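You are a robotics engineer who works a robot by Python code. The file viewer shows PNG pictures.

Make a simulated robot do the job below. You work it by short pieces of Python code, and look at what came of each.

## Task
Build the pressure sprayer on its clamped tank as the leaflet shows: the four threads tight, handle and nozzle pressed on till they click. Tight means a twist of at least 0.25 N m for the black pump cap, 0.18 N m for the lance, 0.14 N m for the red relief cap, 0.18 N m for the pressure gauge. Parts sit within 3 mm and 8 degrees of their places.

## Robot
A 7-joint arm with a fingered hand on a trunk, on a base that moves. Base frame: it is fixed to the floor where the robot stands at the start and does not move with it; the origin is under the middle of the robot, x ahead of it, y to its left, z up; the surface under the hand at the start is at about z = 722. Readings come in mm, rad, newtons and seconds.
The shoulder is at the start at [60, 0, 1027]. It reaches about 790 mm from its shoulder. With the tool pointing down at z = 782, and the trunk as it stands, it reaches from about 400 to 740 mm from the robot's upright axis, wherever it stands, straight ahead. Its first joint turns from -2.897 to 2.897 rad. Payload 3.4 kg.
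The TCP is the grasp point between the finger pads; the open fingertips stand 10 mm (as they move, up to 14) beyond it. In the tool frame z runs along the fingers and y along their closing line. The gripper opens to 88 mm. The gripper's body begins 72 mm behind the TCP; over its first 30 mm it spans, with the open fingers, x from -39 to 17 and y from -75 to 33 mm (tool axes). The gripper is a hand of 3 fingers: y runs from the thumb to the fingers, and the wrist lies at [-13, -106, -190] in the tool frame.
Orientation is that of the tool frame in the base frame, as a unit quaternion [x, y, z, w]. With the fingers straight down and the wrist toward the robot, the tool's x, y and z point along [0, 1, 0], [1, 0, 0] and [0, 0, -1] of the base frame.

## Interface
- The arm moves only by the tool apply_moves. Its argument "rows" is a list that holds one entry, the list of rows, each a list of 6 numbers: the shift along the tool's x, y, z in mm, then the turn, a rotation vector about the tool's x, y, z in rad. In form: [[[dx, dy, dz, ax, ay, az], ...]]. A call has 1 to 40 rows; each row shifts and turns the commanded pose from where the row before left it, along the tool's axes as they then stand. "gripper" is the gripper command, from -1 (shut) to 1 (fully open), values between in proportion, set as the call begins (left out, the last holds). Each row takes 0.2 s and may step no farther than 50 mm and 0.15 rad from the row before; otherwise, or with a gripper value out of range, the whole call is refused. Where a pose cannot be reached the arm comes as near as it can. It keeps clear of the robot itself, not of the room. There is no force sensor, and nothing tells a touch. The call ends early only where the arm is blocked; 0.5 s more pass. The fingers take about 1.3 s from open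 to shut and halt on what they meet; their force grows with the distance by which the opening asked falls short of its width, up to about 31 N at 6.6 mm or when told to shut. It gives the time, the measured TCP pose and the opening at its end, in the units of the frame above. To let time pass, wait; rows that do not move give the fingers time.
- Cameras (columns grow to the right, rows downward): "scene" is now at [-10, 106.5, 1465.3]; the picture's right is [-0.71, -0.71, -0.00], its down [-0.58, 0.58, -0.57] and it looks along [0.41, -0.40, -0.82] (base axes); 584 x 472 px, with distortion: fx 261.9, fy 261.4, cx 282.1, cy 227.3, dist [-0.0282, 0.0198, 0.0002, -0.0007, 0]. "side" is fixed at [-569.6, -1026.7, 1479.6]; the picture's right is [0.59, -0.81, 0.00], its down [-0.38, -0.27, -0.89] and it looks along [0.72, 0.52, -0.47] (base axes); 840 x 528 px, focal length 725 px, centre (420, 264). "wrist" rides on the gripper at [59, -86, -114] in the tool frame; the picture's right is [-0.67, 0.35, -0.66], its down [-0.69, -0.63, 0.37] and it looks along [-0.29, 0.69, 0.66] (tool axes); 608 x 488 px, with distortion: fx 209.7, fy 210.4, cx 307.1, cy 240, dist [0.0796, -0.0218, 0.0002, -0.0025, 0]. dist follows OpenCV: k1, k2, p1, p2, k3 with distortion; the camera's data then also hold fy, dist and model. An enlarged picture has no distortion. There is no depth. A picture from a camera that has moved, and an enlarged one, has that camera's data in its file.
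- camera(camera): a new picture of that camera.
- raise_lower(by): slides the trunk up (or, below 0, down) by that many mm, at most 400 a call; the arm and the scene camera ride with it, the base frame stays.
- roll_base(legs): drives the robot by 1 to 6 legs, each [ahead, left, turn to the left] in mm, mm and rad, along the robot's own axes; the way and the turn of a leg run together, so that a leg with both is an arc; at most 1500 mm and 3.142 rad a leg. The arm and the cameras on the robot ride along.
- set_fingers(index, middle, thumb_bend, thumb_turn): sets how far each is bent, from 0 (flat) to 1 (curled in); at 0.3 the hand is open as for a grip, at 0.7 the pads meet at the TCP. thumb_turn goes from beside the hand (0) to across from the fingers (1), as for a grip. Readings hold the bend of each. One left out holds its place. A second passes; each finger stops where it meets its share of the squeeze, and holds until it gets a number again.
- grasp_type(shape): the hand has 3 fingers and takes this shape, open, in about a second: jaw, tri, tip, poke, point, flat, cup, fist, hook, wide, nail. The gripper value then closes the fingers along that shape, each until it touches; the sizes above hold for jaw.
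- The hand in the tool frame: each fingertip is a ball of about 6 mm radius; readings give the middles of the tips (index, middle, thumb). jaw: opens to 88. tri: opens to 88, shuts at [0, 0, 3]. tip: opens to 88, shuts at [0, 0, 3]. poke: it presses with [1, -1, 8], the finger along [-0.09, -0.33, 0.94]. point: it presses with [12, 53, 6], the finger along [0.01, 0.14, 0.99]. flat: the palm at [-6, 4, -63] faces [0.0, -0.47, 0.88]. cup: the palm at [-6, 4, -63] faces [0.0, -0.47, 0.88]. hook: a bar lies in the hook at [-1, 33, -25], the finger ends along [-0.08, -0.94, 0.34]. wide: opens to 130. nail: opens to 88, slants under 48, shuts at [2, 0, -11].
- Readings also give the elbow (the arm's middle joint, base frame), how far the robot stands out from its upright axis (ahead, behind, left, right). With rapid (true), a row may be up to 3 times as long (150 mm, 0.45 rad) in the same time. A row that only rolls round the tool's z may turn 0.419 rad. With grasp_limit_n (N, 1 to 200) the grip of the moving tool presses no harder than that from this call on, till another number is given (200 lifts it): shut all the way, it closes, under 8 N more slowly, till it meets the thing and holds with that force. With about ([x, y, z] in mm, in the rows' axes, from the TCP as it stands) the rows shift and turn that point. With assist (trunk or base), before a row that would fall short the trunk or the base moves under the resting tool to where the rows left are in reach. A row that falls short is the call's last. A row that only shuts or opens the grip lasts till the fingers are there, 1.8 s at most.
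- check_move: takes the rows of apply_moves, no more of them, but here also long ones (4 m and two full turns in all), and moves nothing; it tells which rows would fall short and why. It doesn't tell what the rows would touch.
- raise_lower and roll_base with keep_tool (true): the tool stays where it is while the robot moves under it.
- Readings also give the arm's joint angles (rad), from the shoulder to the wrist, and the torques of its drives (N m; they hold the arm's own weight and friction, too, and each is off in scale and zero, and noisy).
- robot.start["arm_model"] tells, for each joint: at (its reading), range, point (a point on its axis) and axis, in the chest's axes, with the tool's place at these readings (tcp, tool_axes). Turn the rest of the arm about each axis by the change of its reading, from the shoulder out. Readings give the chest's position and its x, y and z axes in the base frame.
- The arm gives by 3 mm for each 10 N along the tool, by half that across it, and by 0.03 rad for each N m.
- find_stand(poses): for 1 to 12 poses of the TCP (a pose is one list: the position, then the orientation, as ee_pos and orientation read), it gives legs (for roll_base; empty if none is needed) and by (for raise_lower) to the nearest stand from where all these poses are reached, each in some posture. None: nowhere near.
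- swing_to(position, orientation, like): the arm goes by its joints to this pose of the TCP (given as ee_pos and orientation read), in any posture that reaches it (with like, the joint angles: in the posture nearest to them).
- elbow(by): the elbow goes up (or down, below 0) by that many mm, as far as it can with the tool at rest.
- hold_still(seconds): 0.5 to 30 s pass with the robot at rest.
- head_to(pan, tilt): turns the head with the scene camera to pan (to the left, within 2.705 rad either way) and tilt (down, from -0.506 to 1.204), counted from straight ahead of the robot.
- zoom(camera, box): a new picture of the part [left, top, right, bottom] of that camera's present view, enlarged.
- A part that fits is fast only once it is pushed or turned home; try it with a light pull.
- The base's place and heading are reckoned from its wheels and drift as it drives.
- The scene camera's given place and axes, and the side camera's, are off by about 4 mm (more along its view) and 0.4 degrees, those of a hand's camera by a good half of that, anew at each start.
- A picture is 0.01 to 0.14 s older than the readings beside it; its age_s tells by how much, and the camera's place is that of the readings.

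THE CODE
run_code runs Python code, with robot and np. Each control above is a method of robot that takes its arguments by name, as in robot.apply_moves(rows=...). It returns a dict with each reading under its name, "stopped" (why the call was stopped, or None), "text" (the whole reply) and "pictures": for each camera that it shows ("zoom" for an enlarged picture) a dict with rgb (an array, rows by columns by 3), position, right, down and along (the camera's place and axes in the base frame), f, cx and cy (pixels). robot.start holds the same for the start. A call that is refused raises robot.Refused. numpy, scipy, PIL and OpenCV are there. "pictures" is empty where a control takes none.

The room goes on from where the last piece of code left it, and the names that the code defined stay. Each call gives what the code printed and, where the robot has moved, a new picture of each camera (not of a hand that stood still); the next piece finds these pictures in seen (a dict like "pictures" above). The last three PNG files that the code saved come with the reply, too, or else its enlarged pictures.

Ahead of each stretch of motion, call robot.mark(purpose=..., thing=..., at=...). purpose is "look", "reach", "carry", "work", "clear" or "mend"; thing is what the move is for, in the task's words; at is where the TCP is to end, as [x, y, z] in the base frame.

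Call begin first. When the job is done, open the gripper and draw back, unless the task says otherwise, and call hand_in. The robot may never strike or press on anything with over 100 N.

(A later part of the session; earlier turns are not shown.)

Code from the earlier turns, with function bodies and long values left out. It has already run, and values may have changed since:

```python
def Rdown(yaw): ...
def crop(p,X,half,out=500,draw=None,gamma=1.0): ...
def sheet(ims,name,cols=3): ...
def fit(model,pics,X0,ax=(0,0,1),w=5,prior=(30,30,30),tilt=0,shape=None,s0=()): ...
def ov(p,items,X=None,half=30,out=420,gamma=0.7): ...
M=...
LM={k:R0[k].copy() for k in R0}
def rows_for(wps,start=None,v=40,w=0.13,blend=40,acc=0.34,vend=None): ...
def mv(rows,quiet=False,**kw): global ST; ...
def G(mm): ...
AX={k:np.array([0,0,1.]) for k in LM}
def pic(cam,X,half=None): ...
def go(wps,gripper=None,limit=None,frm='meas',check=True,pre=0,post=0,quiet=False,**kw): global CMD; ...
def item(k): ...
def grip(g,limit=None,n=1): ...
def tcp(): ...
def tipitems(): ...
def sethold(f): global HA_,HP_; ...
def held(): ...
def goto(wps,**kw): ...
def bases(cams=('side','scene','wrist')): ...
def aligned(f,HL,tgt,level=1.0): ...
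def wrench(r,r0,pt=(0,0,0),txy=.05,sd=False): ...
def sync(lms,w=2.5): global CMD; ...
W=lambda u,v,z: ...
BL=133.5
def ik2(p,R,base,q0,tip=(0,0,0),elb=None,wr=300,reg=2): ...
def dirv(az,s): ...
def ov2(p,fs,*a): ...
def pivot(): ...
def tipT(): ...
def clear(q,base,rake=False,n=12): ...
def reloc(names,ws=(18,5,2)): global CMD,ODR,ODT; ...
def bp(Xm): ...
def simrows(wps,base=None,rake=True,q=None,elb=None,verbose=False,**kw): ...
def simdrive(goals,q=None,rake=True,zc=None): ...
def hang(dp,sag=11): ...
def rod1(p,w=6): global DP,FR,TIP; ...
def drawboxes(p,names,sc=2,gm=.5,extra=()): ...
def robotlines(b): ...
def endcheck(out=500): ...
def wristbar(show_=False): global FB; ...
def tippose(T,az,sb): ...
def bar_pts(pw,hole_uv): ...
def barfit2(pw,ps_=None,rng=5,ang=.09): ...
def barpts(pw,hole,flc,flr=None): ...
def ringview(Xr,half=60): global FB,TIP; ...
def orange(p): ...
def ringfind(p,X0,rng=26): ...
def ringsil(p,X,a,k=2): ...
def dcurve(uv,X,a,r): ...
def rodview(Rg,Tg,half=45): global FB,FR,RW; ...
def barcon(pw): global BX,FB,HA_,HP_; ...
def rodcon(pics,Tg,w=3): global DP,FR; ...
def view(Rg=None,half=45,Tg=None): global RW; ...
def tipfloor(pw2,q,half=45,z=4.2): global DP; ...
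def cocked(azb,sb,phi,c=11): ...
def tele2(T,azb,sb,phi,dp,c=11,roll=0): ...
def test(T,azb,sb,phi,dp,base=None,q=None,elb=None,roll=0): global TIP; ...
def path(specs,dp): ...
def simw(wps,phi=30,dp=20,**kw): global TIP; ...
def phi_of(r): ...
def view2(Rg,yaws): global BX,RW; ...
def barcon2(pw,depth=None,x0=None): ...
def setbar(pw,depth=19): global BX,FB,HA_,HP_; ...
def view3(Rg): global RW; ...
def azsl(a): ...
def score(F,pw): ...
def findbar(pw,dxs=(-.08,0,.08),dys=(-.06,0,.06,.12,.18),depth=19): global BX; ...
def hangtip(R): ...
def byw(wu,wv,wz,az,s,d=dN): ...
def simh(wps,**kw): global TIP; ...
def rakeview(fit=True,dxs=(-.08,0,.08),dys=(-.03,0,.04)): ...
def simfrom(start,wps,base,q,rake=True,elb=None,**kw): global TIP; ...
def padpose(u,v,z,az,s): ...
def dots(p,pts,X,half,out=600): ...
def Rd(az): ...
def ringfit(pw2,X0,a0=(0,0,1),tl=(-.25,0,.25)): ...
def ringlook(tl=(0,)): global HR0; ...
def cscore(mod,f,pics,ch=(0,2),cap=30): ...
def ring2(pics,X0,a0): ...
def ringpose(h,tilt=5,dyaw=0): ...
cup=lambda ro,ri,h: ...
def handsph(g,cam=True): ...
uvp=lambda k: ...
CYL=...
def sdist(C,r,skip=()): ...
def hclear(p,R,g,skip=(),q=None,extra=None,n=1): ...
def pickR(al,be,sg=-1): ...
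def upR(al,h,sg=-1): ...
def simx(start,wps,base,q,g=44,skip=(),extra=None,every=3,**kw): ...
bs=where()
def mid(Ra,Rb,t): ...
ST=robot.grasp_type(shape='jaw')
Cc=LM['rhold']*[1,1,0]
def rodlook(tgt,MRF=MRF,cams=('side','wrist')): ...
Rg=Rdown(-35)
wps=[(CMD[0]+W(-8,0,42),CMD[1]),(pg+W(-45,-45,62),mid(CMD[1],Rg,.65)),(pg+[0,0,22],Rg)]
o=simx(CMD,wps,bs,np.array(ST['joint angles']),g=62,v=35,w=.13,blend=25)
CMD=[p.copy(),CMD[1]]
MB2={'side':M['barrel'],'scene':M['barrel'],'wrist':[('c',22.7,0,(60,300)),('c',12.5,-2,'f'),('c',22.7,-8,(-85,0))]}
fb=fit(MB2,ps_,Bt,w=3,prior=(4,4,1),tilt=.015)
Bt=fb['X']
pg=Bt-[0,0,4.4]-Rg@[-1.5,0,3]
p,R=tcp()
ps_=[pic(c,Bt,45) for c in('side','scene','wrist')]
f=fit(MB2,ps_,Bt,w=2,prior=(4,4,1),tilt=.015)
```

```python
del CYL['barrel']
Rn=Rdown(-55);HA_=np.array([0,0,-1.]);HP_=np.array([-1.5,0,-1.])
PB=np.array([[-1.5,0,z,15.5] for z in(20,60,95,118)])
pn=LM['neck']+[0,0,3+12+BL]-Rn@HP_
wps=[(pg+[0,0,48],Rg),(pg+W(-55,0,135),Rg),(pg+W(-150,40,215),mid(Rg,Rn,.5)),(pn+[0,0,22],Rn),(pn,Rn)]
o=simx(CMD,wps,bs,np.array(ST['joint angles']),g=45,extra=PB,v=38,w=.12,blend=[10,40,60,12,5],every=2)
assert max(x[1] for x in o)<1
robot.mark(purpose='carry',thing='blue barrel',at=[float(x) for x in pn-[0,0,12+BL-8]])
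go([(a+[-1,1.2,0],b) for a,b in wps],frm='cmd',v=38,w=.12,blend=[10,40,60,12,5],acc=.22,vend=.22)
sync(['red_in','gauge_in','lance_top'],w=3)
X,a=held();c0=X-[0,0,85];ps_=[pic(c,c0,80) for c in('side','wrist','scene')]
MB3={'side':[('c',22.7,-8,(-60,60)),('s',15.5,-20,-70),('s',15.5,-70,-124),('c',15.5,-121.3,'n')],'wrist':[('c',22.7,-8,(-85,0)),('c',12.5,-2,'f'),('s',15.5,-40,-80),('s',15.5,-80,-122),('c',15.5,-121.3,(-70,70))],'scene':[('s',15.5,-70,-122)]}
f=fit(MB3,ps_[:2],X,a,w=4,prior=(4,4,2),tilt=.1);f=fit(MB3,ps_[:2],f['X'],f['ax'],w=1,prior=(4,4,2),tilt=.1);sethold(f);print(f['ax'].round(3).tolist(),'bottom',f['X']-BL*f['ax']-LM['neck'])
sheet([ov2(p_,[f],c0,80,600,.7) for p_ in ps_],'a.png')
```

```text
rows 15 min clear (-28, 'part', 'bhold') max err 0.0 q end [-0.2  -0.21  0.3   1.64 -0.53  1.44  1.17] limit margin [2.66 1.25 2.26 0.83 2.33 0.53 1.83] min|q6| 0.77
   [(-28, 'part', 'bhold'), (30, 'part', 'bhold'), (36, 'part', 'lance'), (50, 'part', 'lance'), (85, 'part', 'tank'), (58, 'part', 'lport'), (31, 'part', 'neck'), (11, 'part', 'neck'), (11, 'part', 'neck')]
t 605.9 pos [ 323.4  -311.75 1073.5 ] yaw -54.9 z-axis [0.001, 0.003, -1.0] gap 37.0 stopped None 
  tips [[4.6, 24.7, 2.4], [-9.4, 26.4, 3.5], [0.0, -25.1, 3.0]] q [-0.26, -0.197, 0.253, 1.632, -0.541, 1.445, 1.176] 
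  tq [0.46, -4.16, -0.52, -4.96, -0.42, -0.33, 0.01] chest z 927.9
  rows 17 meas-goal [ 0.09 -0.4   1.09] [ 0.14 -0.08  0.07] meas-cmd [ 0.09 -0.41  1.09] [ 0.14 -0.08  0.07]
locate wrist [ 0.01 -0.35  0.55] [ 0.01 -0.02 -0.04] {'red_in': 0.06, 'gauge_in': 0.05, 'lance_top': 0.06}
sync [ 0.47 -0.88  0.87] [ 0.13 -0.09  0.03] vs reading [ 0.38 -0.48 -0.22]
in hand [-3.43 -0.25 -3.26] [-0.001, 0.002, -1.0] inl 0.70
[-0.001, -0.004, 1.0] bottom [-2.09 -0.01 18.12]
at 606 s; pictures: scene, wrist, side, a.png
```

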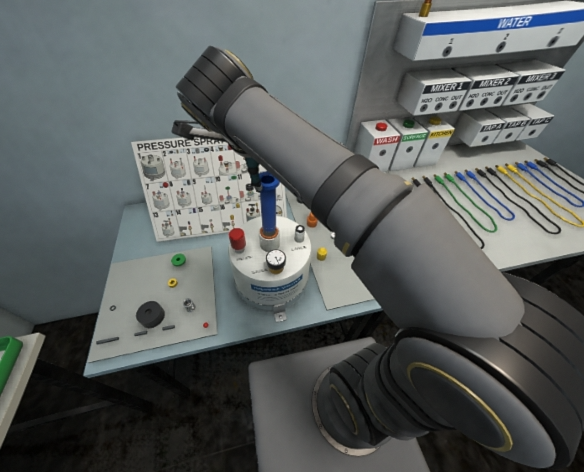

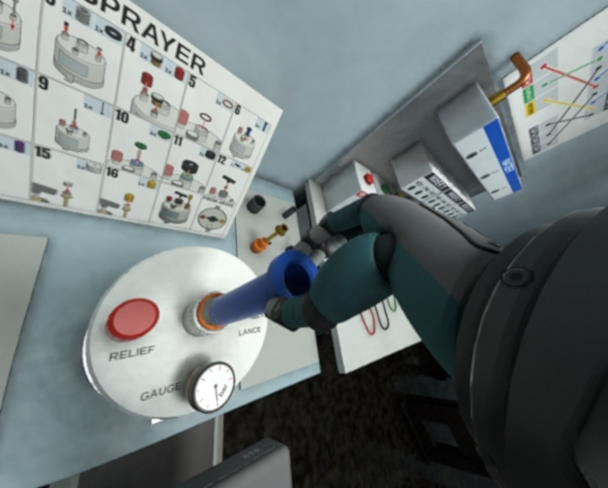

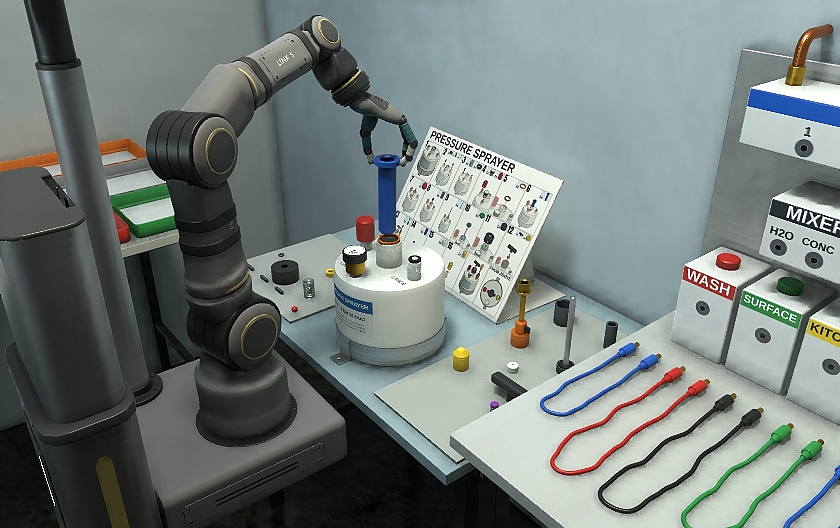

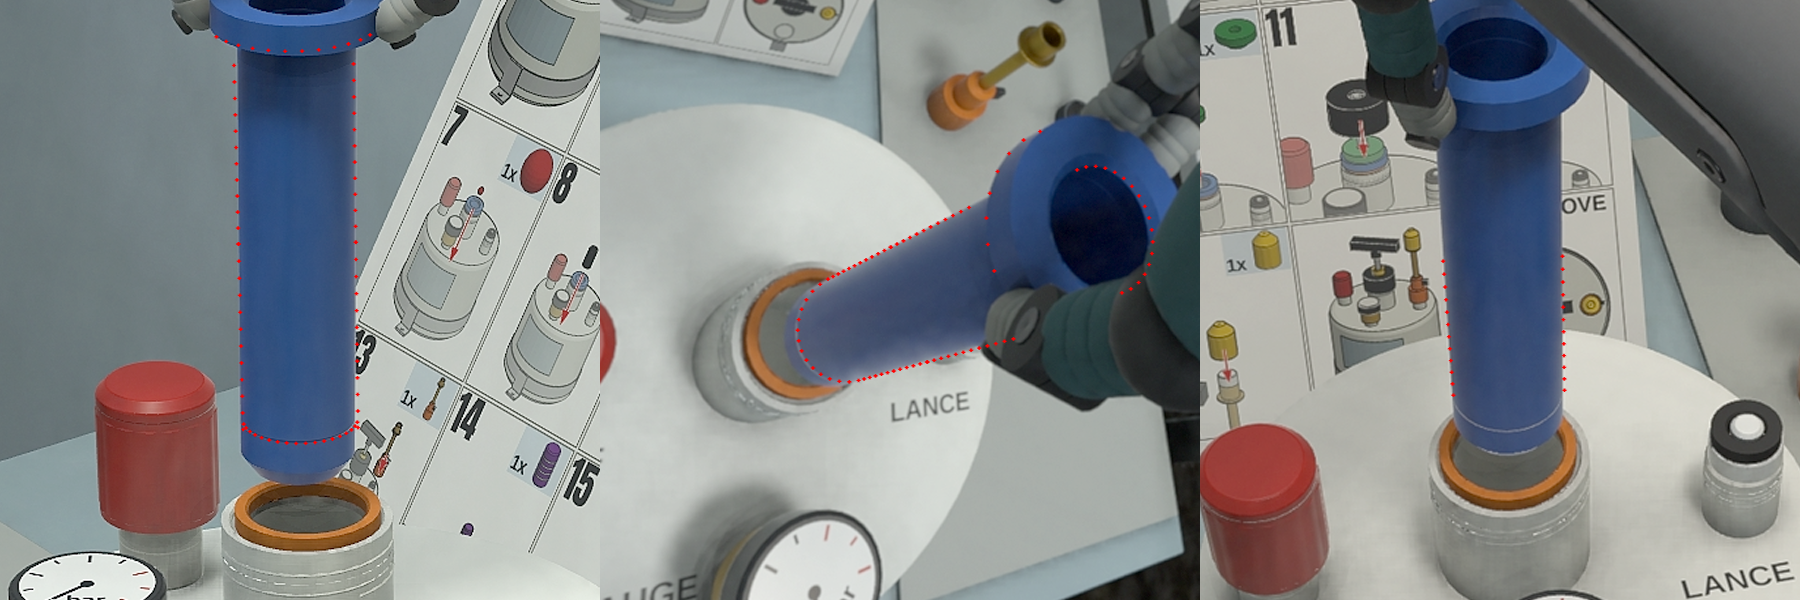

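```python
r0=ST;p1,R1_=aligned(f,BL,LM['neck']+[.2,0,9]);p3=p1-[0,0,9+BL-10.96-1.0]
go([(p1,R1_),(p1-[0,0,22],R1_)],frm='cmd',v=7,blend=3,vend=.9,quiet=True)
print('load',wrench(ST,r0))
go([(p3,R1_)],frm='cmd',v=20,vend=.15)
sync(['red_in','gauge_in','lance_top'],w=3)
X=LM['neck']+[0,0,12];ps_=[pic(c,X,40) for c in('side','wrist')]
MF={'side':[('c',22.7,-8,(-60,60)),('c',22.7,0,(-60,60)),('c',12.5,-2,'f')],'wrist':[('c',22.7,-8,(-85,0)),('c',12.5,-2,'f'),('c',22.7,0,(-150,-10))]}
f=fit(MF,ps_,X,w=3,prior=(2,2,3),tilt=.02);print(f['X']-LM['neck'],f['ax'],f['inl'])
sheet([ov2(p_,[f]+tipitems(),X,40,600,.7) for p_ in ps_],'a.png')
```

```text
load [ 0.44 -0.53 -0.29 -0.    0.01  0.08]
t 610.1 pos [ 327.6  -311.68  934.5 ] yaw -55.0 z-axis [-0.004, -0.008, -1.0] gap 37.4 stopped None 
  tips [[5.4, 23.6, 3.4], [-9.0, 25.7, 3.4], [-1.0, -24.5, 1.8]] q [-0.248, -0.19, 0.291, 2.077, -0.628, 1.084, 1.456] 
  tq [0.8, -4.27, -0.9, -3.96, -0.39, -0.15, 0.06] chest z 928.0
  rows 10 meas-goal [ 1.37 -0.02  0.89] [-0.18  0.16 -0.04] meas-cmd [ 1.37 -0.02  0.89] [-0.18  0.16 -0.04]
locate wrist [0.09 0.89 0.59] [-0.1   0.05  0.03] {'red_in': 0.3, 'gauge_in': 0.1, 'lance_top': 0.07}
sync [ 0.9  -0.39  0.23] [-0.18  0.1   0.07] vs reading [-0.47 -0.37 -0.66]
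[ 0.66 -0.89 11.27] [ 0.01 -0.01  1.  ] 0.8414634146341463
at 610 s; pictures: scene, wrist, side, a.png
```

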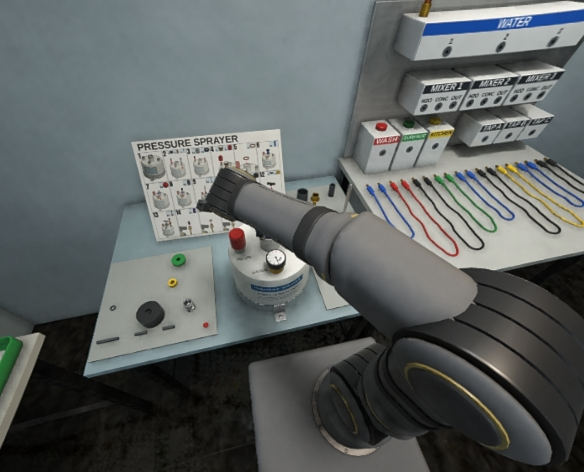

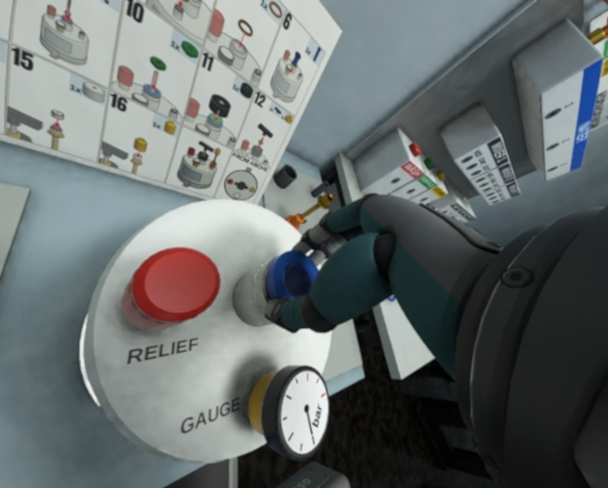

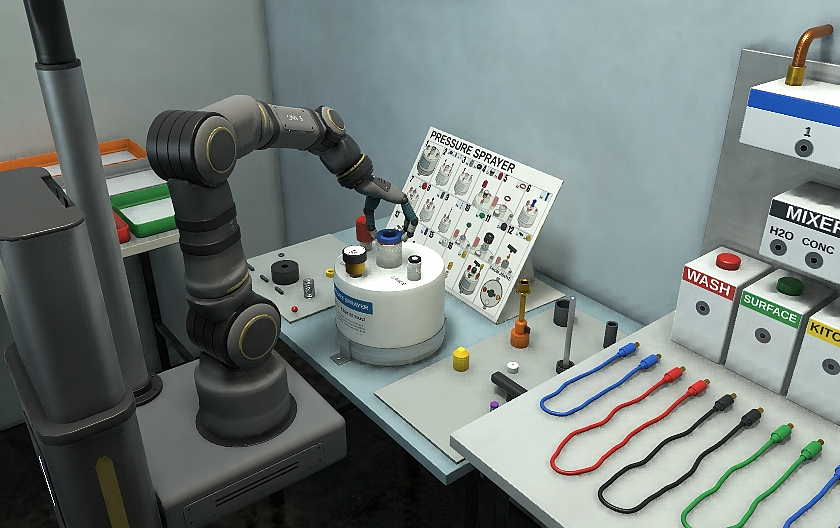

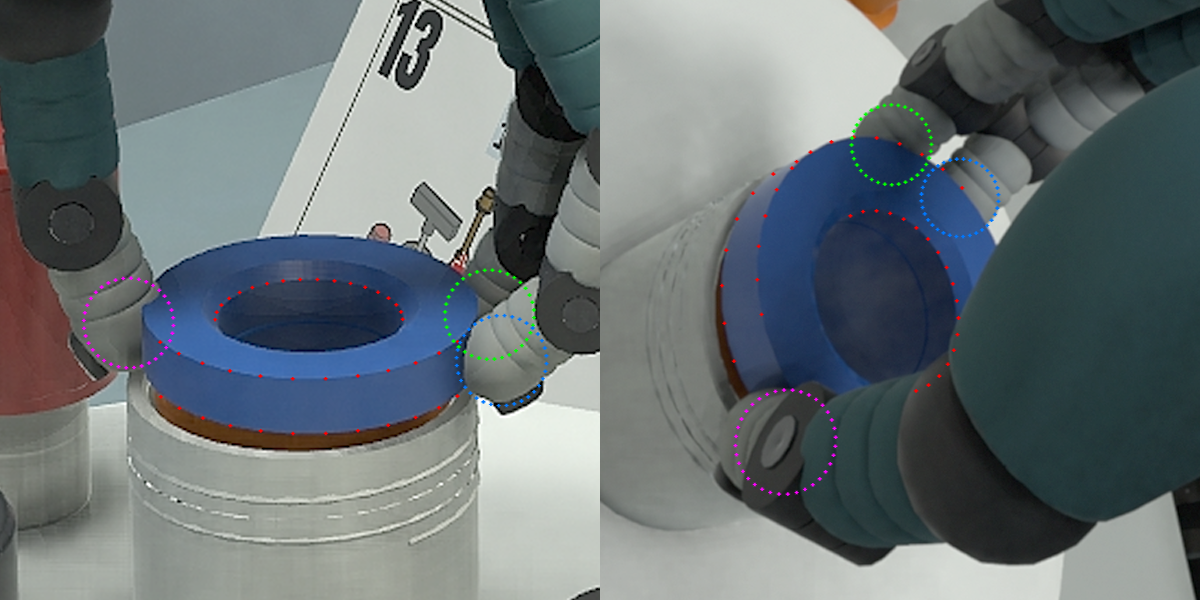

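```python
go([(CMD[0]+[-1.1,1.2,-.5],CMD[1])],frm='cmd',v=3,quiet=True)
robot.mark(purpose='clear',thing='blue barrel',at=[float(x) for x in CMD[0]+[0,0,40]])
grip(G(56))
CYL['neck']=(393,-220,24,937)
Rn=Rdown(-55);Bl=LM['ball'];pb=Bl+[0,0,.6]-Rn@[-1.5,0,3]
wps=[(CMD[0]+[0,0,45],Rn),(W(310,-70,985),Rn),(pb+W(0,0,90),Rn),(pb+[0,0,17],Rn)]
o=simx(CMD,wps,bs,np.array(ST['joint angles']),g=40,v=40,w=.12,blend=[20,70,40,5],every=2);print(hclear(pb,Rn,26,('matL','ball','table'),n=3))
assert max(x[1] for x in o)<1 and min(x[0][0] for x in o)>0
robot.mark(purpose='reach',thing='red ball',at=[float(x) for x in pb])
go(wps[:1],frm='cmd',v=25,vend=.9,quiet=True) if False else None
rows=rows_for(wps,start=CMD,v=40,w=.12,blend=[20,70,40,5])
```

```text
t 612.4 pos [ 326.   -311.47  933.  ] yaw -55.0 z-axis [-0.005, -0.004, -1.0] gap 56.3 stopped None 
  tips [[5.6, 33.3, 3.5], [-9.6, 34.0, 3.3], [-1.0, -35.0, 3.4]] q [-0.25, -0.194, 0.295, 2.084, -0.628, 1.082, 1.461] 
  tq [0.09, -4.64, -0.26, -4.97, -0.37, -0.09, 0.06] chest z 927.9
rows 13 min clear (0, 'tip', 'neck') max err 0.0 q end [-0.66  0.47  0.58  2.02 -0.95  1.2   2.47] limit margin [2.2  1.24 1.91 0.51 1.91 0.54 0.53] min|q6| 1.11
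   [(0, 'tip', 'neck'), (34, 'tip', 'neck'), (38, 'tip', 'red'), (62, 'fing', 'red'), (52, 'fing', 'tank'), (47, 'tip', 'spring'), (17, 'tip', 'ball'), (17, 'tip', 'ball')]
[(37, 'fing', 'spring'), (62, 'fing', 'tank'), (84, 'fing', 'red')]
Traceback (most recent call last):
  File "code264", line 8, in <module>
    assert max(x[1] for x in o)<1 and min(x[0][0] for x in o)>0
           ^^^^^^^^^^^^^^^^^^^^^^^^^^^^^^^^^^^^^^^^^^^^^^^^^^^^
AssertionError
at 612 s; pictures: scene, wrist, side
```

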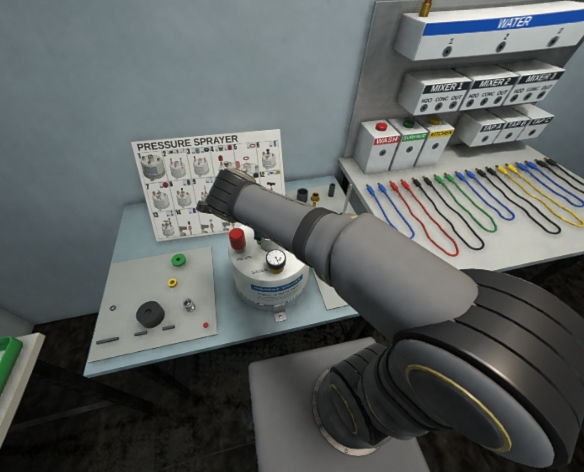

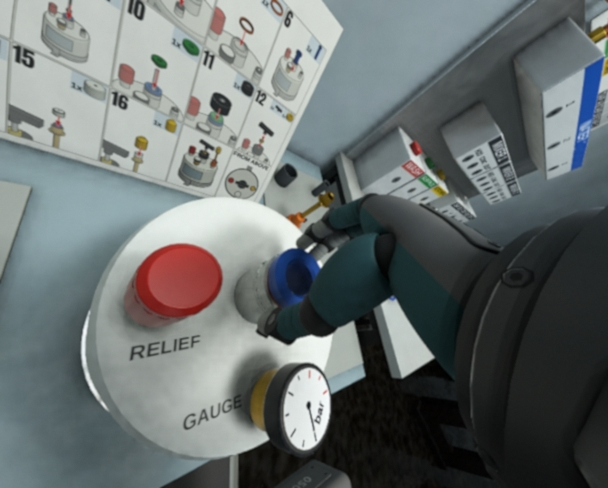

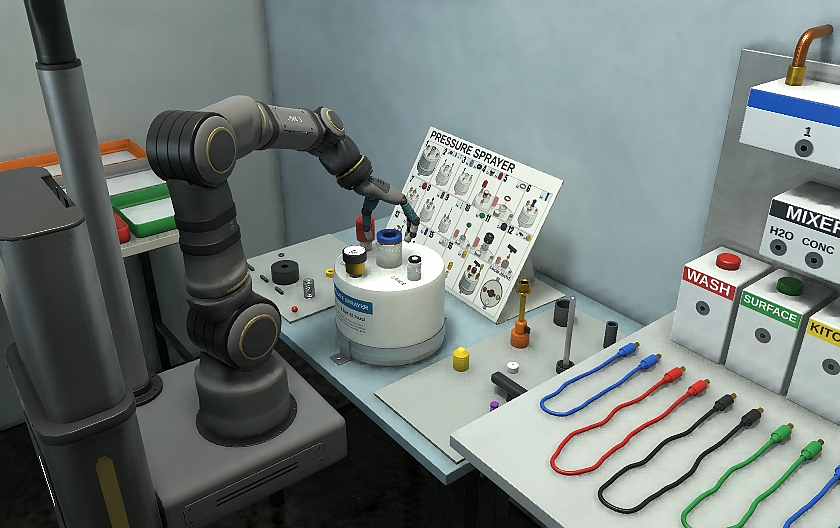

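```python
wps[-1]=(pb+[0,0,22],Rn)
robot.mark(purpose='reach',thing='red ball',at=[float(x) for x in pb])
go(wps,frm='cmd',v=40,w=.12,blend=[20,70,40,5])
sync(['ball','spL_top','yring_top','cap_top','green'],w=3)
ps_=[pic(c,Bl,30) for c in('side','scene','wrist')];fbl=fit(M['ball'],ps_,Bl,w=2,prior=(2,2,.3));print(fbl['X']-Bl,fbl['inl'])
X=LM['neck']+[0,0,11];pn_=[pic(c,X,40) for c in('side','scene')];f=fit([('c',22.7,0,'a'),('c',12.5,-2,'f'),('c',22.7,-8,'n')],pn_,X,w=2,prior=(2,2,2),tilt=.02);print('barrel',f['X']-LM['neck'],f['ax'],f['inl'])
LM['bar_in']=f['X'];M['bar_in']=f['model'];AX['bar_in']=np.array([0,0,1.])
sheet([ov(p_,[fbl]+tipitems(),Bl+[0,0,10],35,400,.7) for p_ in ps_]+[ov(p_,f,X,35,400,.7) for p_ in pn_],'a.png')
```

```text
t 615.6 pos [ 277.62 -107.5   759.5 ] yaw -55.0 z-axis [0.0, 0.0, -1.0] gap 56.8 stopped None 
  tips [[5.6, 33.3, 3.5], [-9.6, 34.0, 3.3], [0.7, -34.7, 2.4]] q [-0.635, 0.457, 0.611, 2.021, -0.948, 1.213, 2.459] 
  tq [0.64, -8.64, 1.17, -3.18, -0.37, 0.26, 0.03] chest z 927.9
  rows 13 meas-goal [-0.48  0.25  1.23] [ 0.    0.   -0.04] meas-cmd [-0.48  0.25  1.23] [ 0.    0.   -0.04]
locate wrist [-0.06 -0.04  1.07] [ 0.   -0.02  0.1 ] {'ball': 0.3, 'spL_top': 0.23, 'yring_top': 0.02, 'green': 0.04}
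sync [-0.31 -0.57  0.56] [-0.04  0.07  0.01] vs reading [ 0.17 -0.82 -0.67]
[-0.28 -0.17  0.1 ] 0.7037037037037037
barrel [ 0.42 -1.07 11.24] [0.01 0.   1.  ] 0.8819444444444444
at 616 s; pictures: scene, wrist, side, a.png
```

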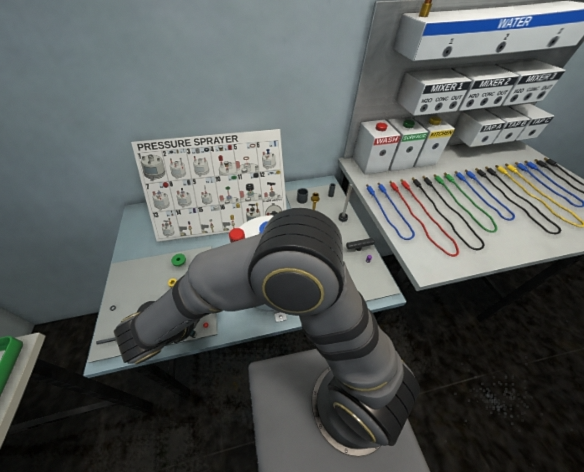

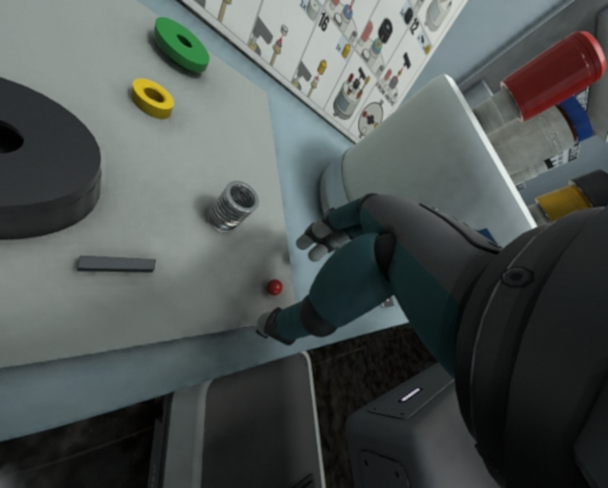

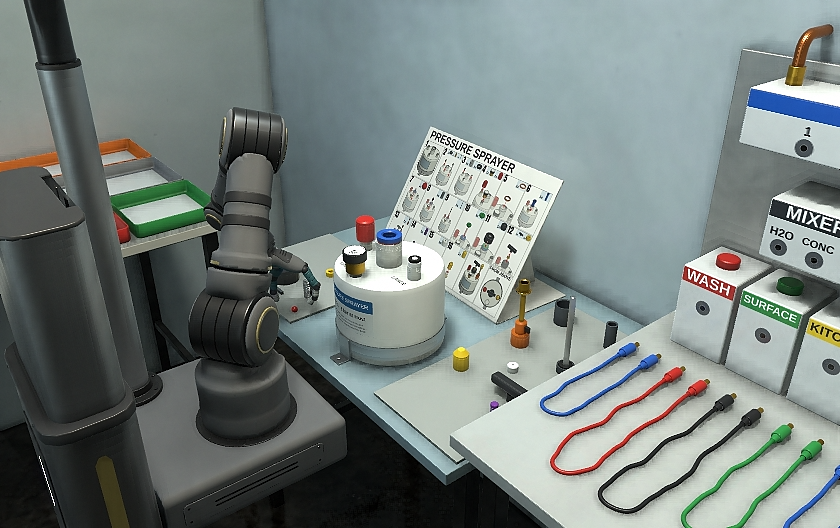

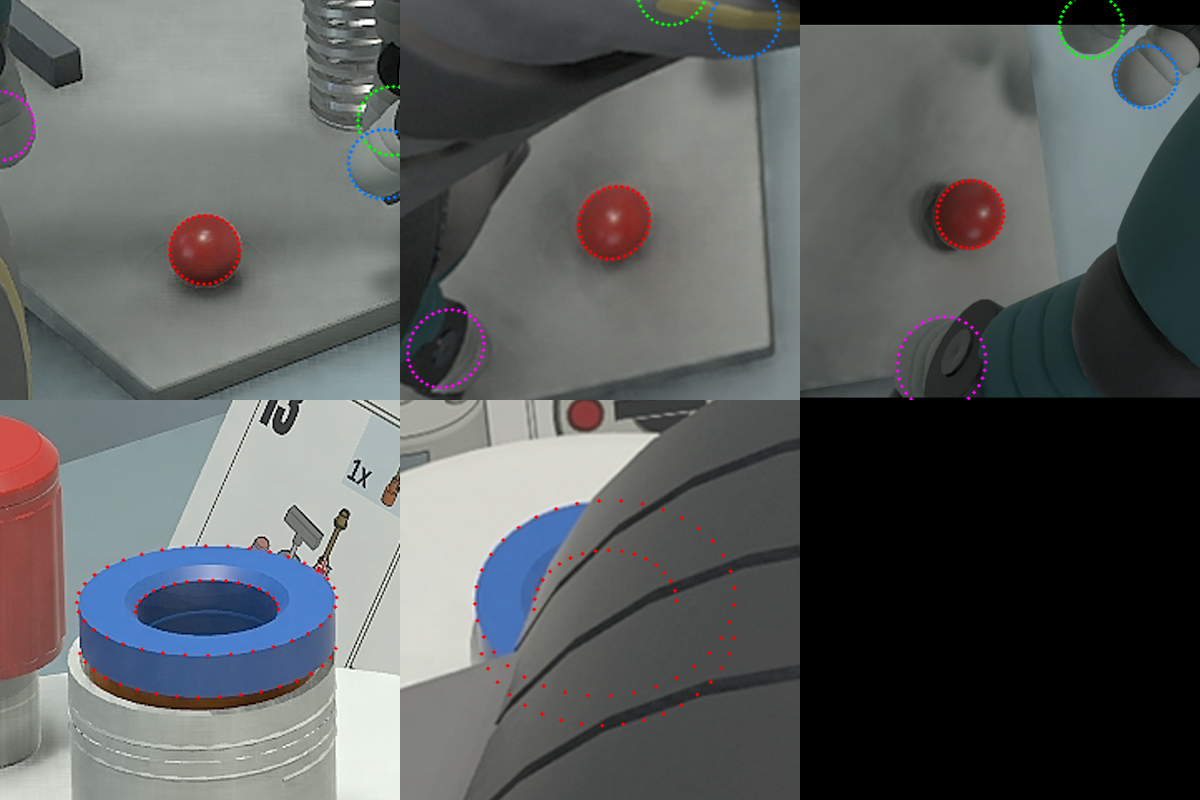

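```python
Bl=fbl['X'];pb=np.r_[Bl[:2],732.55]-Rn@[-1.5,.5,3]
goto([(pb+[0,0,9],Rn),(pb+[0,0,.3],Rn)],gripper=G(21),v=7,blend=2,vend=.25)
sync(['spL_top','yring_top','green'],w=2)
p,R=tcp();ps_=[pic(c,Bl,22) for c in('side','wrist')];fb_=fit(M['ball'],ps_[1:],Bl,w=1.5,prior=(1,1,.1));print('ball in tool',R.T@(fb_['X']-p),fb_['X']-Bl)
sheet([ov(p_,[fb_]+tipitems(),Bl,25,500,.7) for p_ in ps_],'a.png')
```

```text
t 617.2 pos [ 277.02 -106.8   736.4 ] yaw -55.0 z-axis [0.002, 0.001, -1.0] gap 19.5 stopped None 
  tips [[5.4, 16.2, 3.2], [-9.0, 15.5, 3.5], [-0.1, -16.5, 2.5]] q [-0.663, 0.522, 0.583, 2.021, -0.993, 1.185, 2.517] 
  tq [-0.31, -7.86, 1.19, -2.73, -0.18, 0.13, 0.08] chest z 928.0
  rows 6 meas-goal [-0.51  0.71  0.55] [ 0.03 -0.11 -0.04] meas-cmd [-0.51  0.71  0.55] [ 0.03 -0.11 -0.04]
locate wrist [-0.15 -0.25  0.3 ] [ 0.02 -0.02  0.  ] {'spL_top': 0.13, 'yring_top': 0.08}
sync [-0.26  0.53  0.37] [ 0.02 -0.09 -0.06] vs reading [ 0.25 -0.18 -0.18]
ball in tool [-1.42  0.87  3.44] [0.02 0.27 0.  ]
at 617 s; pictures: scene, wrist, side, a.png
```

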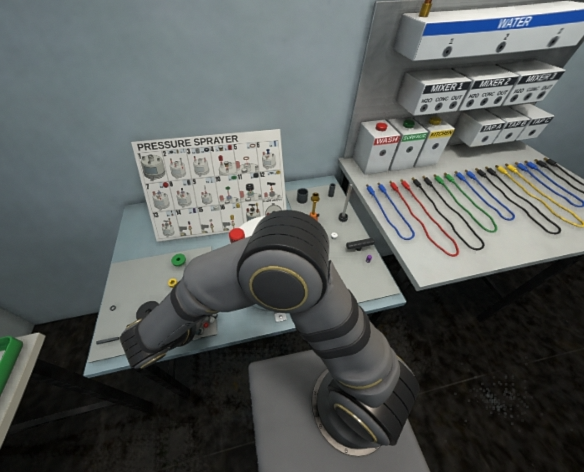

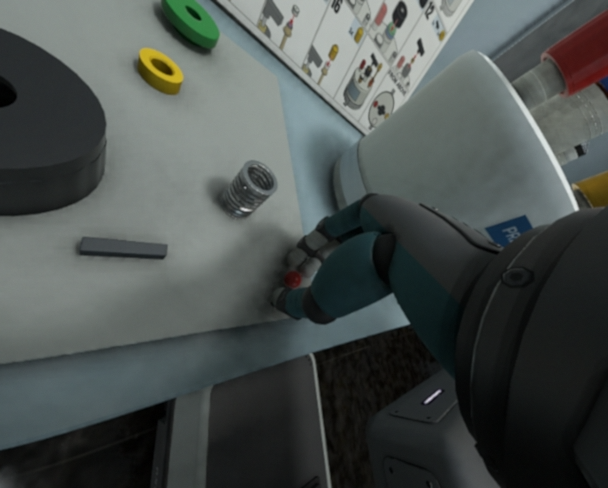

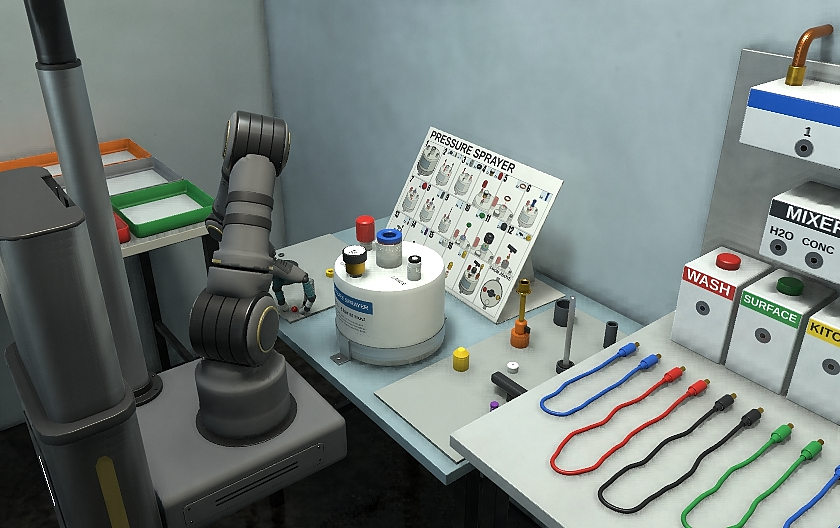

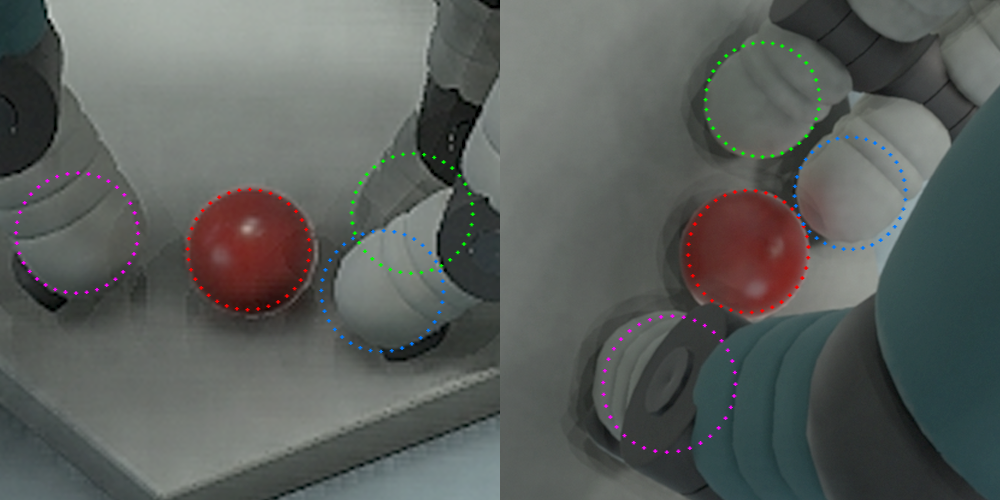

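```python
go([(CMD[0]+[0,0,-1.2],Rn)],frm='cmd',v=3,quiet=True)
grip(-1,limit=2)
def balllook():
    bases(('wrist',));p,R=tcp();X=p+R@[-1.5,.5,3];pw=pic('wrist',X,22);ps=pic('side',X,25);f=fit([('b',6.3,0)],[pw,ps],X,w=2,prior=(2,2,2));print('ball in tool',R.T@(f['X']-p),f['inl']);sheet([ov(p_,[f],X,22,450,.7) for p_ in(ps,pw)],'a.png');return f
fb_=balllook()
```

```text
t 618.7 pos [ 277.82 -107.8   737.5 ] yaw -55.0 z-axis [0.008, 0.0, -1.0] gap 5.3 stopped None 
  tips [[4.7, 10.5, 4.0], [-8.6, 9.0, 3.8], [-0.5, -12.0, 3.2]] q [-0.667, 0.524, 0.581, 2.018, -0.998, 1.189, 2.522] 
  tq [-1.08, -6.12, 2.43, -1.85, 0.57, -0.96, -0.07] chest z 928.0
ball in tool [-1.87  0.42  4.6 ] 0.8055555555555556
at 619 s; pictures: scene, wrist, side, a.png
```

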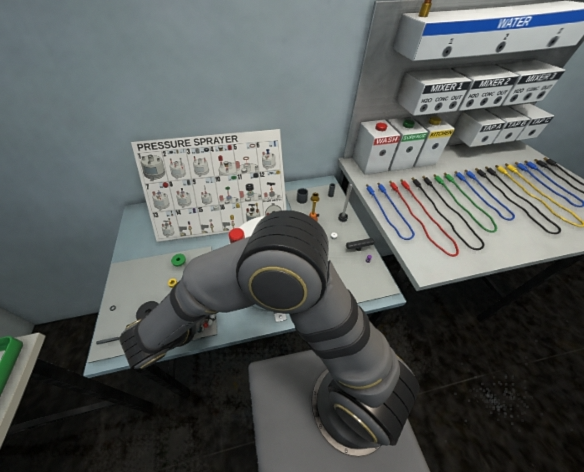

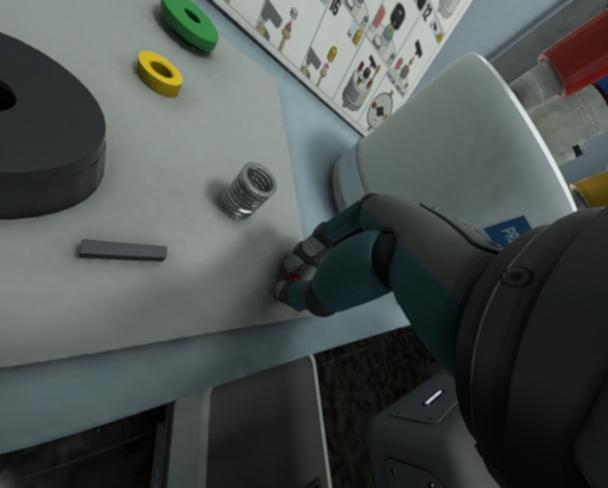

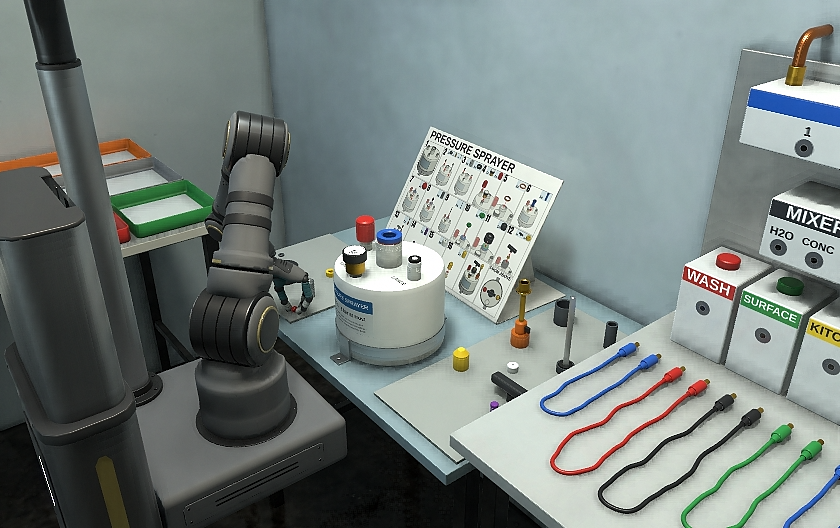

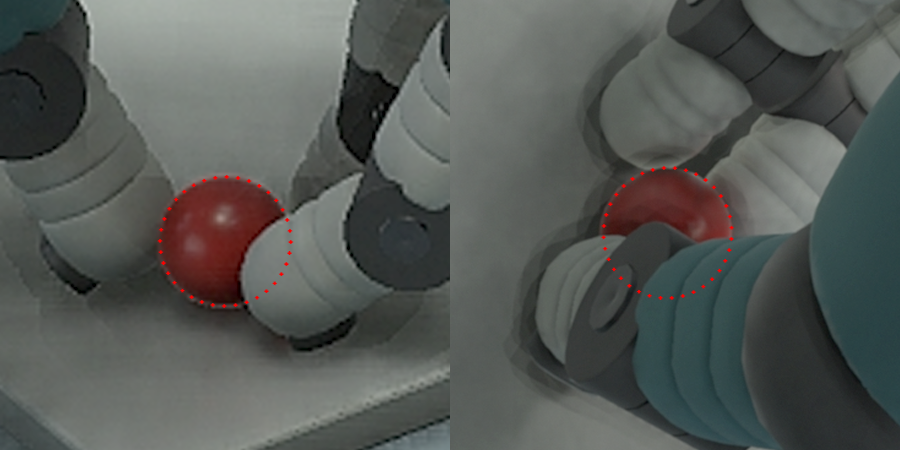

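```python
go([(CMD[0]+[0,0,7],Rn)],frm='cmd',v=4)
fb_=balllook();print(fb_['X'][2])
mv([[0.]*6]*3)
fb_=balllook();print(fb_['X'][2])
```

```text
t 620.2 pos [ 277.92 -107.2   741.4 ] yaw -54.9 z-axis [0.0, 0.0, -1.0] gap 5.8 stopped None 
  tips [[5.9, 8.0, 4.1], [-8.9, 7.5, 2.5], [-0.5, -12.0, 3.2]] q [-0.66, 0.51, 0.586, 2.018, -0.981, 1.192, 2.503] 
  tq [-0.03, -9.63, 1.68, -3.02, -0.21, 0.38, 0.1] chest z 927.9
  rows 4 meas-goal [ 0.64 -0.22 -0.62] [0.   0.   0.07] meas-cmd [ 0.64 -0.22 -0.62] [0.   0.   0.07]
ball in tool [-2.07 -0.71  3.83] 0.8472222222222222
737.5666856975123
t 620.8 pos [ 277.82 -107.2   741.4 ] yaw -54.9 z-axis [0.0, 0.0, -1.0] gap 5.8 stopped None 
  tips [[5.9, 8.0, 4.1], [-8.9, 7.5, 2.5], [-0.5, -12.0, 3.2]] q [-0.66, 0.508, 0.586, 2.018, -0.981, 1.192, 2.503] 
  tq [0.1, -9.04, 1.5, -3.31, -0.26, 0.36, 0.07] chest z 927.9
ball in tool [-2.08 -0.82  3.85] 0.7777777777777778
737.546228667764
at 621 s; pictures: scene, wrist, side, a.png
```

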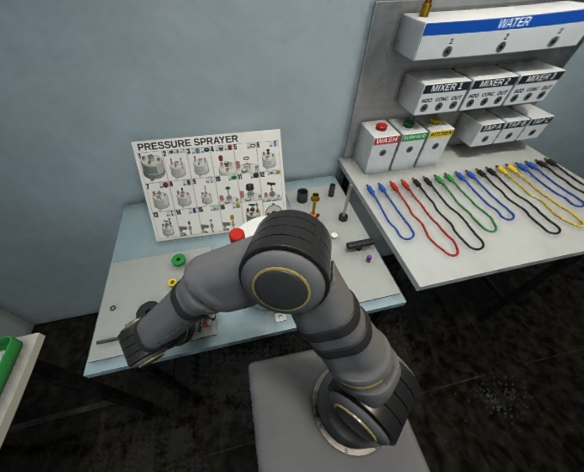

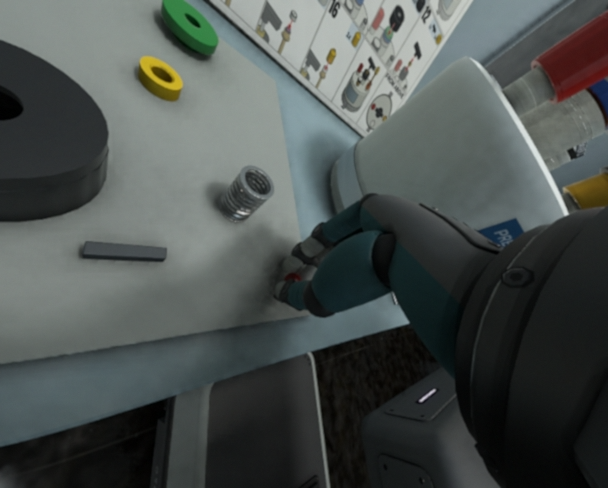

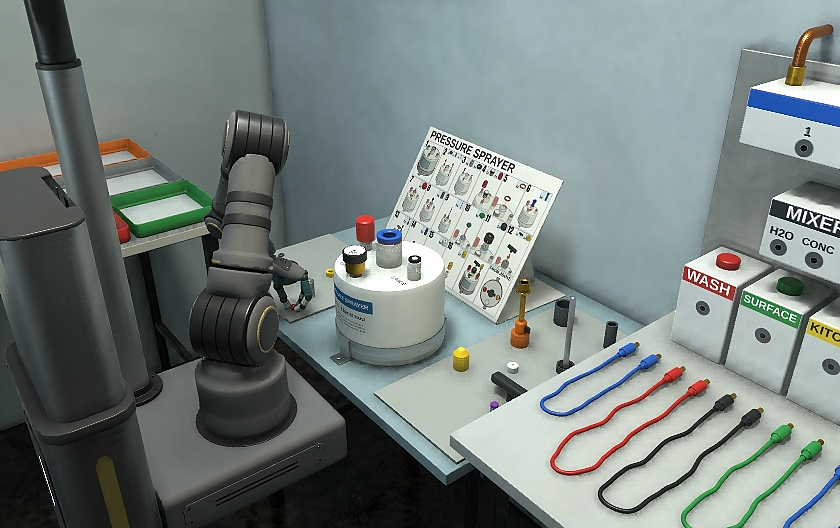

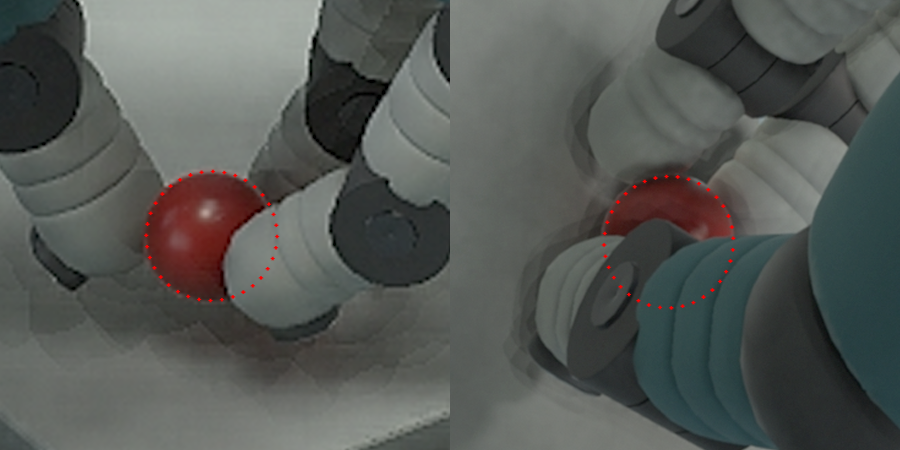

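```python
pt=LM['bar_in']+[0,0,12]-Rn@[-2.1,-.8,0]
wps=[(pb+W(0,0,110),Rn),(W(315,-75,985),Rn),(pt+[0,0,32],Rn),(pt,Rn)]
o=simx(CMD,wps,bs,np.array(ST['joint angles']),g=6,skip=('ball','matL','table'),v=42,blend=[40,70,18,5],every=2)
assert max(x[1] for x in o)<1 and min(x[0][0] for x in o)>0
robot.mark(purpose='carry',thing='red ball',at=[float(x) for x in pt])
goto(wps,v=42,blend=[40,70,18,5],acc=.28,vend=.28)
sync(['red_in','gauge_in','lance_top'],w=3)
p,R=tcp();X=p+R@[-2,-.8,3.8];pw=pic('wrist',X,30);ps=pic('side',X,30);f=fit([('b',6.3,0)],[pw,ps],X,w=2,prior=(2,2,2));print('ball in tool',R.T@(f['X']-p),f['X']-LM['bar_in']);sheet([ov(p_,[f,item('bar_in')],X,30,450,.7) for p_ in(ps,pw)],'a.png')
```

```text
rows 13 min clear (2, 'tip', 'neck') max err 0.0 q end [-0.28 -0.21  0.25  2.05 -0.61  1.11  1.42] limit margin [2.21 1.24 1.91 0.51 1.91 0.54 0.53] min|q6| 1.11
   [(39, 'fing', 'spring'), (66, 'fing', 'tank'), (64, 'fing', 'tank'), (66, 'fing', 'red'), (36, 'tip', 'red'), (34, 'tip', 'neck'), (2, 'tip', 'neck'), (2, 'tip', 'neck')]
t 624.1 pos [ 326.18 -314.67  945.9 ] yaw -54.9 z-axis [0.0, 0.0, -1.0] gap 5.8 stopped None 
  tips [[6.2, 7.0, 4.2], [-8.9, 7.5, 2.5], [0.1, -11.0, 3.4]] q [-0.216, -0.216, 0.304, 2.054, -0.597, 1.103, 1.407] 
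  tq [-0.05, -4.45, -0.21, -4.85, -0.36, -0.12, 0.11] chest z 927.6
  rows 13 meas-goal [ 1.05 -0.96 -2.87] [0.   0.   0.07] meas-cmd [ 1.05 -0.96 -2.87] [0.   0.   0.07]
locate wrist [ 0.38  0.53 -0.65] [-0.02 -0.1   0.07] {'red_in': 0.12, 'gauge_in': 0.08, 'lance_top': 0.04}
sync [ 0.26 -0.9  -2.19] [-0.11  0.05  0.09] vs reading [-0.79  0.06  0.68]
ball in tool [-1.37 -0.61  3.77] [ 0.42 -0.43  6.65]
at 624 s; pictures: scene, wrist, side, a.png
```

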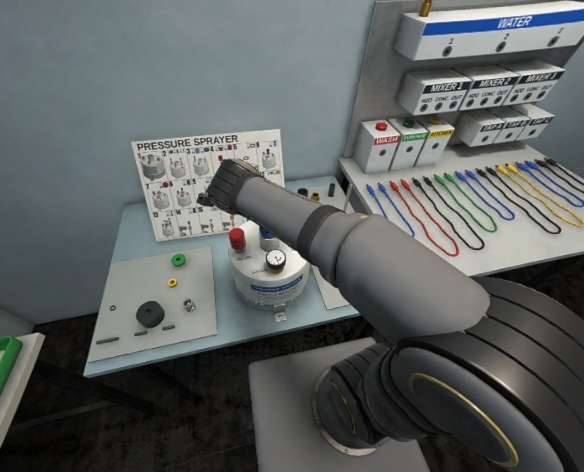

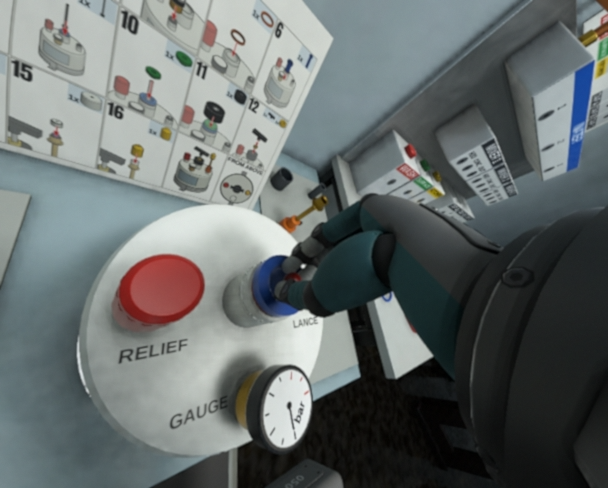

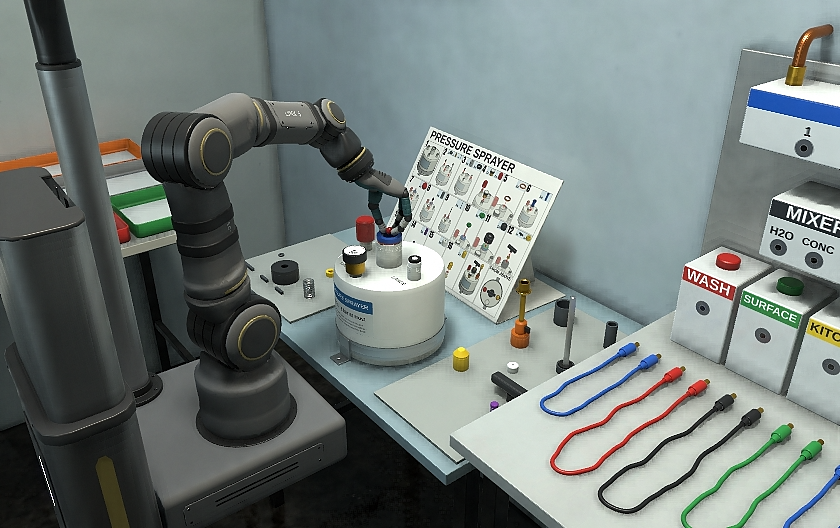

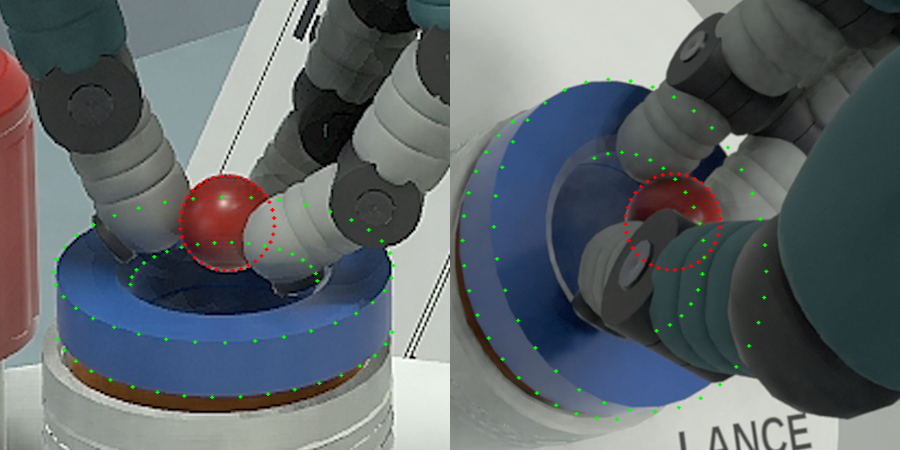

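```python
mv([[0.]*6]*2,gripper=G(20))
bases();X=LM['bar_in'];sheet([crop(pic('side',X,70),X,70,450),crop(pic('wrist',X,50),X,50,450)],'b.png')
Sp=LM['spL_top'];psn=Sp-[0,0,7]-Rn@[-1.5,.5,3]
wps=[(CMD[0]+[0,0,38],Rn),(W(350,-50,985),Rn),(psn+[0,0,100],Rn),(psn+[0,0,19],Rn)]
del CYL['ball']
o=simx(CMD,wps,bs,np.array(ST['joint angles']),g=36,v=42,blend=[18,70,40,5],every=2)
assert max(x[1] for x in o)<1
robot.mark(purpose='reach',thing='large spring',at=[float(x) for x in psn])
goto(wps,gripper=G(35),limit=200,v=42,blend=[18,70,40,5])
sync(['spL_top','yring_top','cap_top','green'],w=3)
ps_=[pic(c,Sp,35) for c in('side','wrist')];sheet([ov(p_,[item('spL_top')]+tipitems(),Sp,35,450,.7) for p_ in ps_],'a.png')
```

```text
t 625.4 pos [ 326.18 -314.47  946.  ] yaw -54.9 z-axis [0.002, 0.001, -1.0] gap 18.4 stopped None 
  tips [[4.7, 16.1, 3.3], [-9.7, 16.2, 3.2], [-0.4, -17.5, 3.7]] q [-0.216, -0.216, 0.304, 2.054, -0.597, 1.103, 1.407] 
  tq [0.01, -4.44, -0.33, -4.93, -0.37, -0.12, 0.06] chest z 927.6
rows 12 min clear (10, 'tip', 'spring') max err 0.0 q end [-0.67  0.59  0.53  1.73 -0.96  1.29  2.29] limit margin [2.19 1.24 1.97 0.54 1.9  0.5  0.71] min|q6| 1.14
   [(14, 'tip', 'neck'), (38, 'tip', 'red'), (38, 'tip', 'red'), (64, 'fing', 'red'), (77, 'fing', 'tank'), (22, 'tip', 'spring'), (10, 'tip', 'spring')]
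t 628.6 pos [341.04 -85.75 775.9 ] yaw -55.0 z-axis [0.0, 0.0, -1.0] gap 32.4 stopped None 
  tips [[5.3, 22.7, 4.0], [-8.3, 23.8, 3.0], [0.5, -23.9, 3.2]] q [-0.654, 0.588, 0.55, 1.731, -0.97, 1.295, 2.295] 
  tq [-0.08, -10.66, 1.57, -3.6, -0.38, 0.19, 0.11] chest z 927.6
  rows 12 meas-goal [ 0.53  1.13 -0.31] [ 0.    0.   -0.04] meas-cmd [ 0.53  1.13 -0.31] [ 0.    0.   -0.04]
locate wrist [ 0.56 -0.27  0.03] [-0.12 -0.02 -0.03] {'spL_top': 0.23, 'yring_top': 0.08, 'cap_top': 0.15, 'green': 0.09}
sync [0.88 0.6  0.23] [-0.05 -0.1   0.01] vs reading [ 0.35 -0.53  0.54]
at 629 s; pictures: scene, wrist, side, b.png, a.png
```

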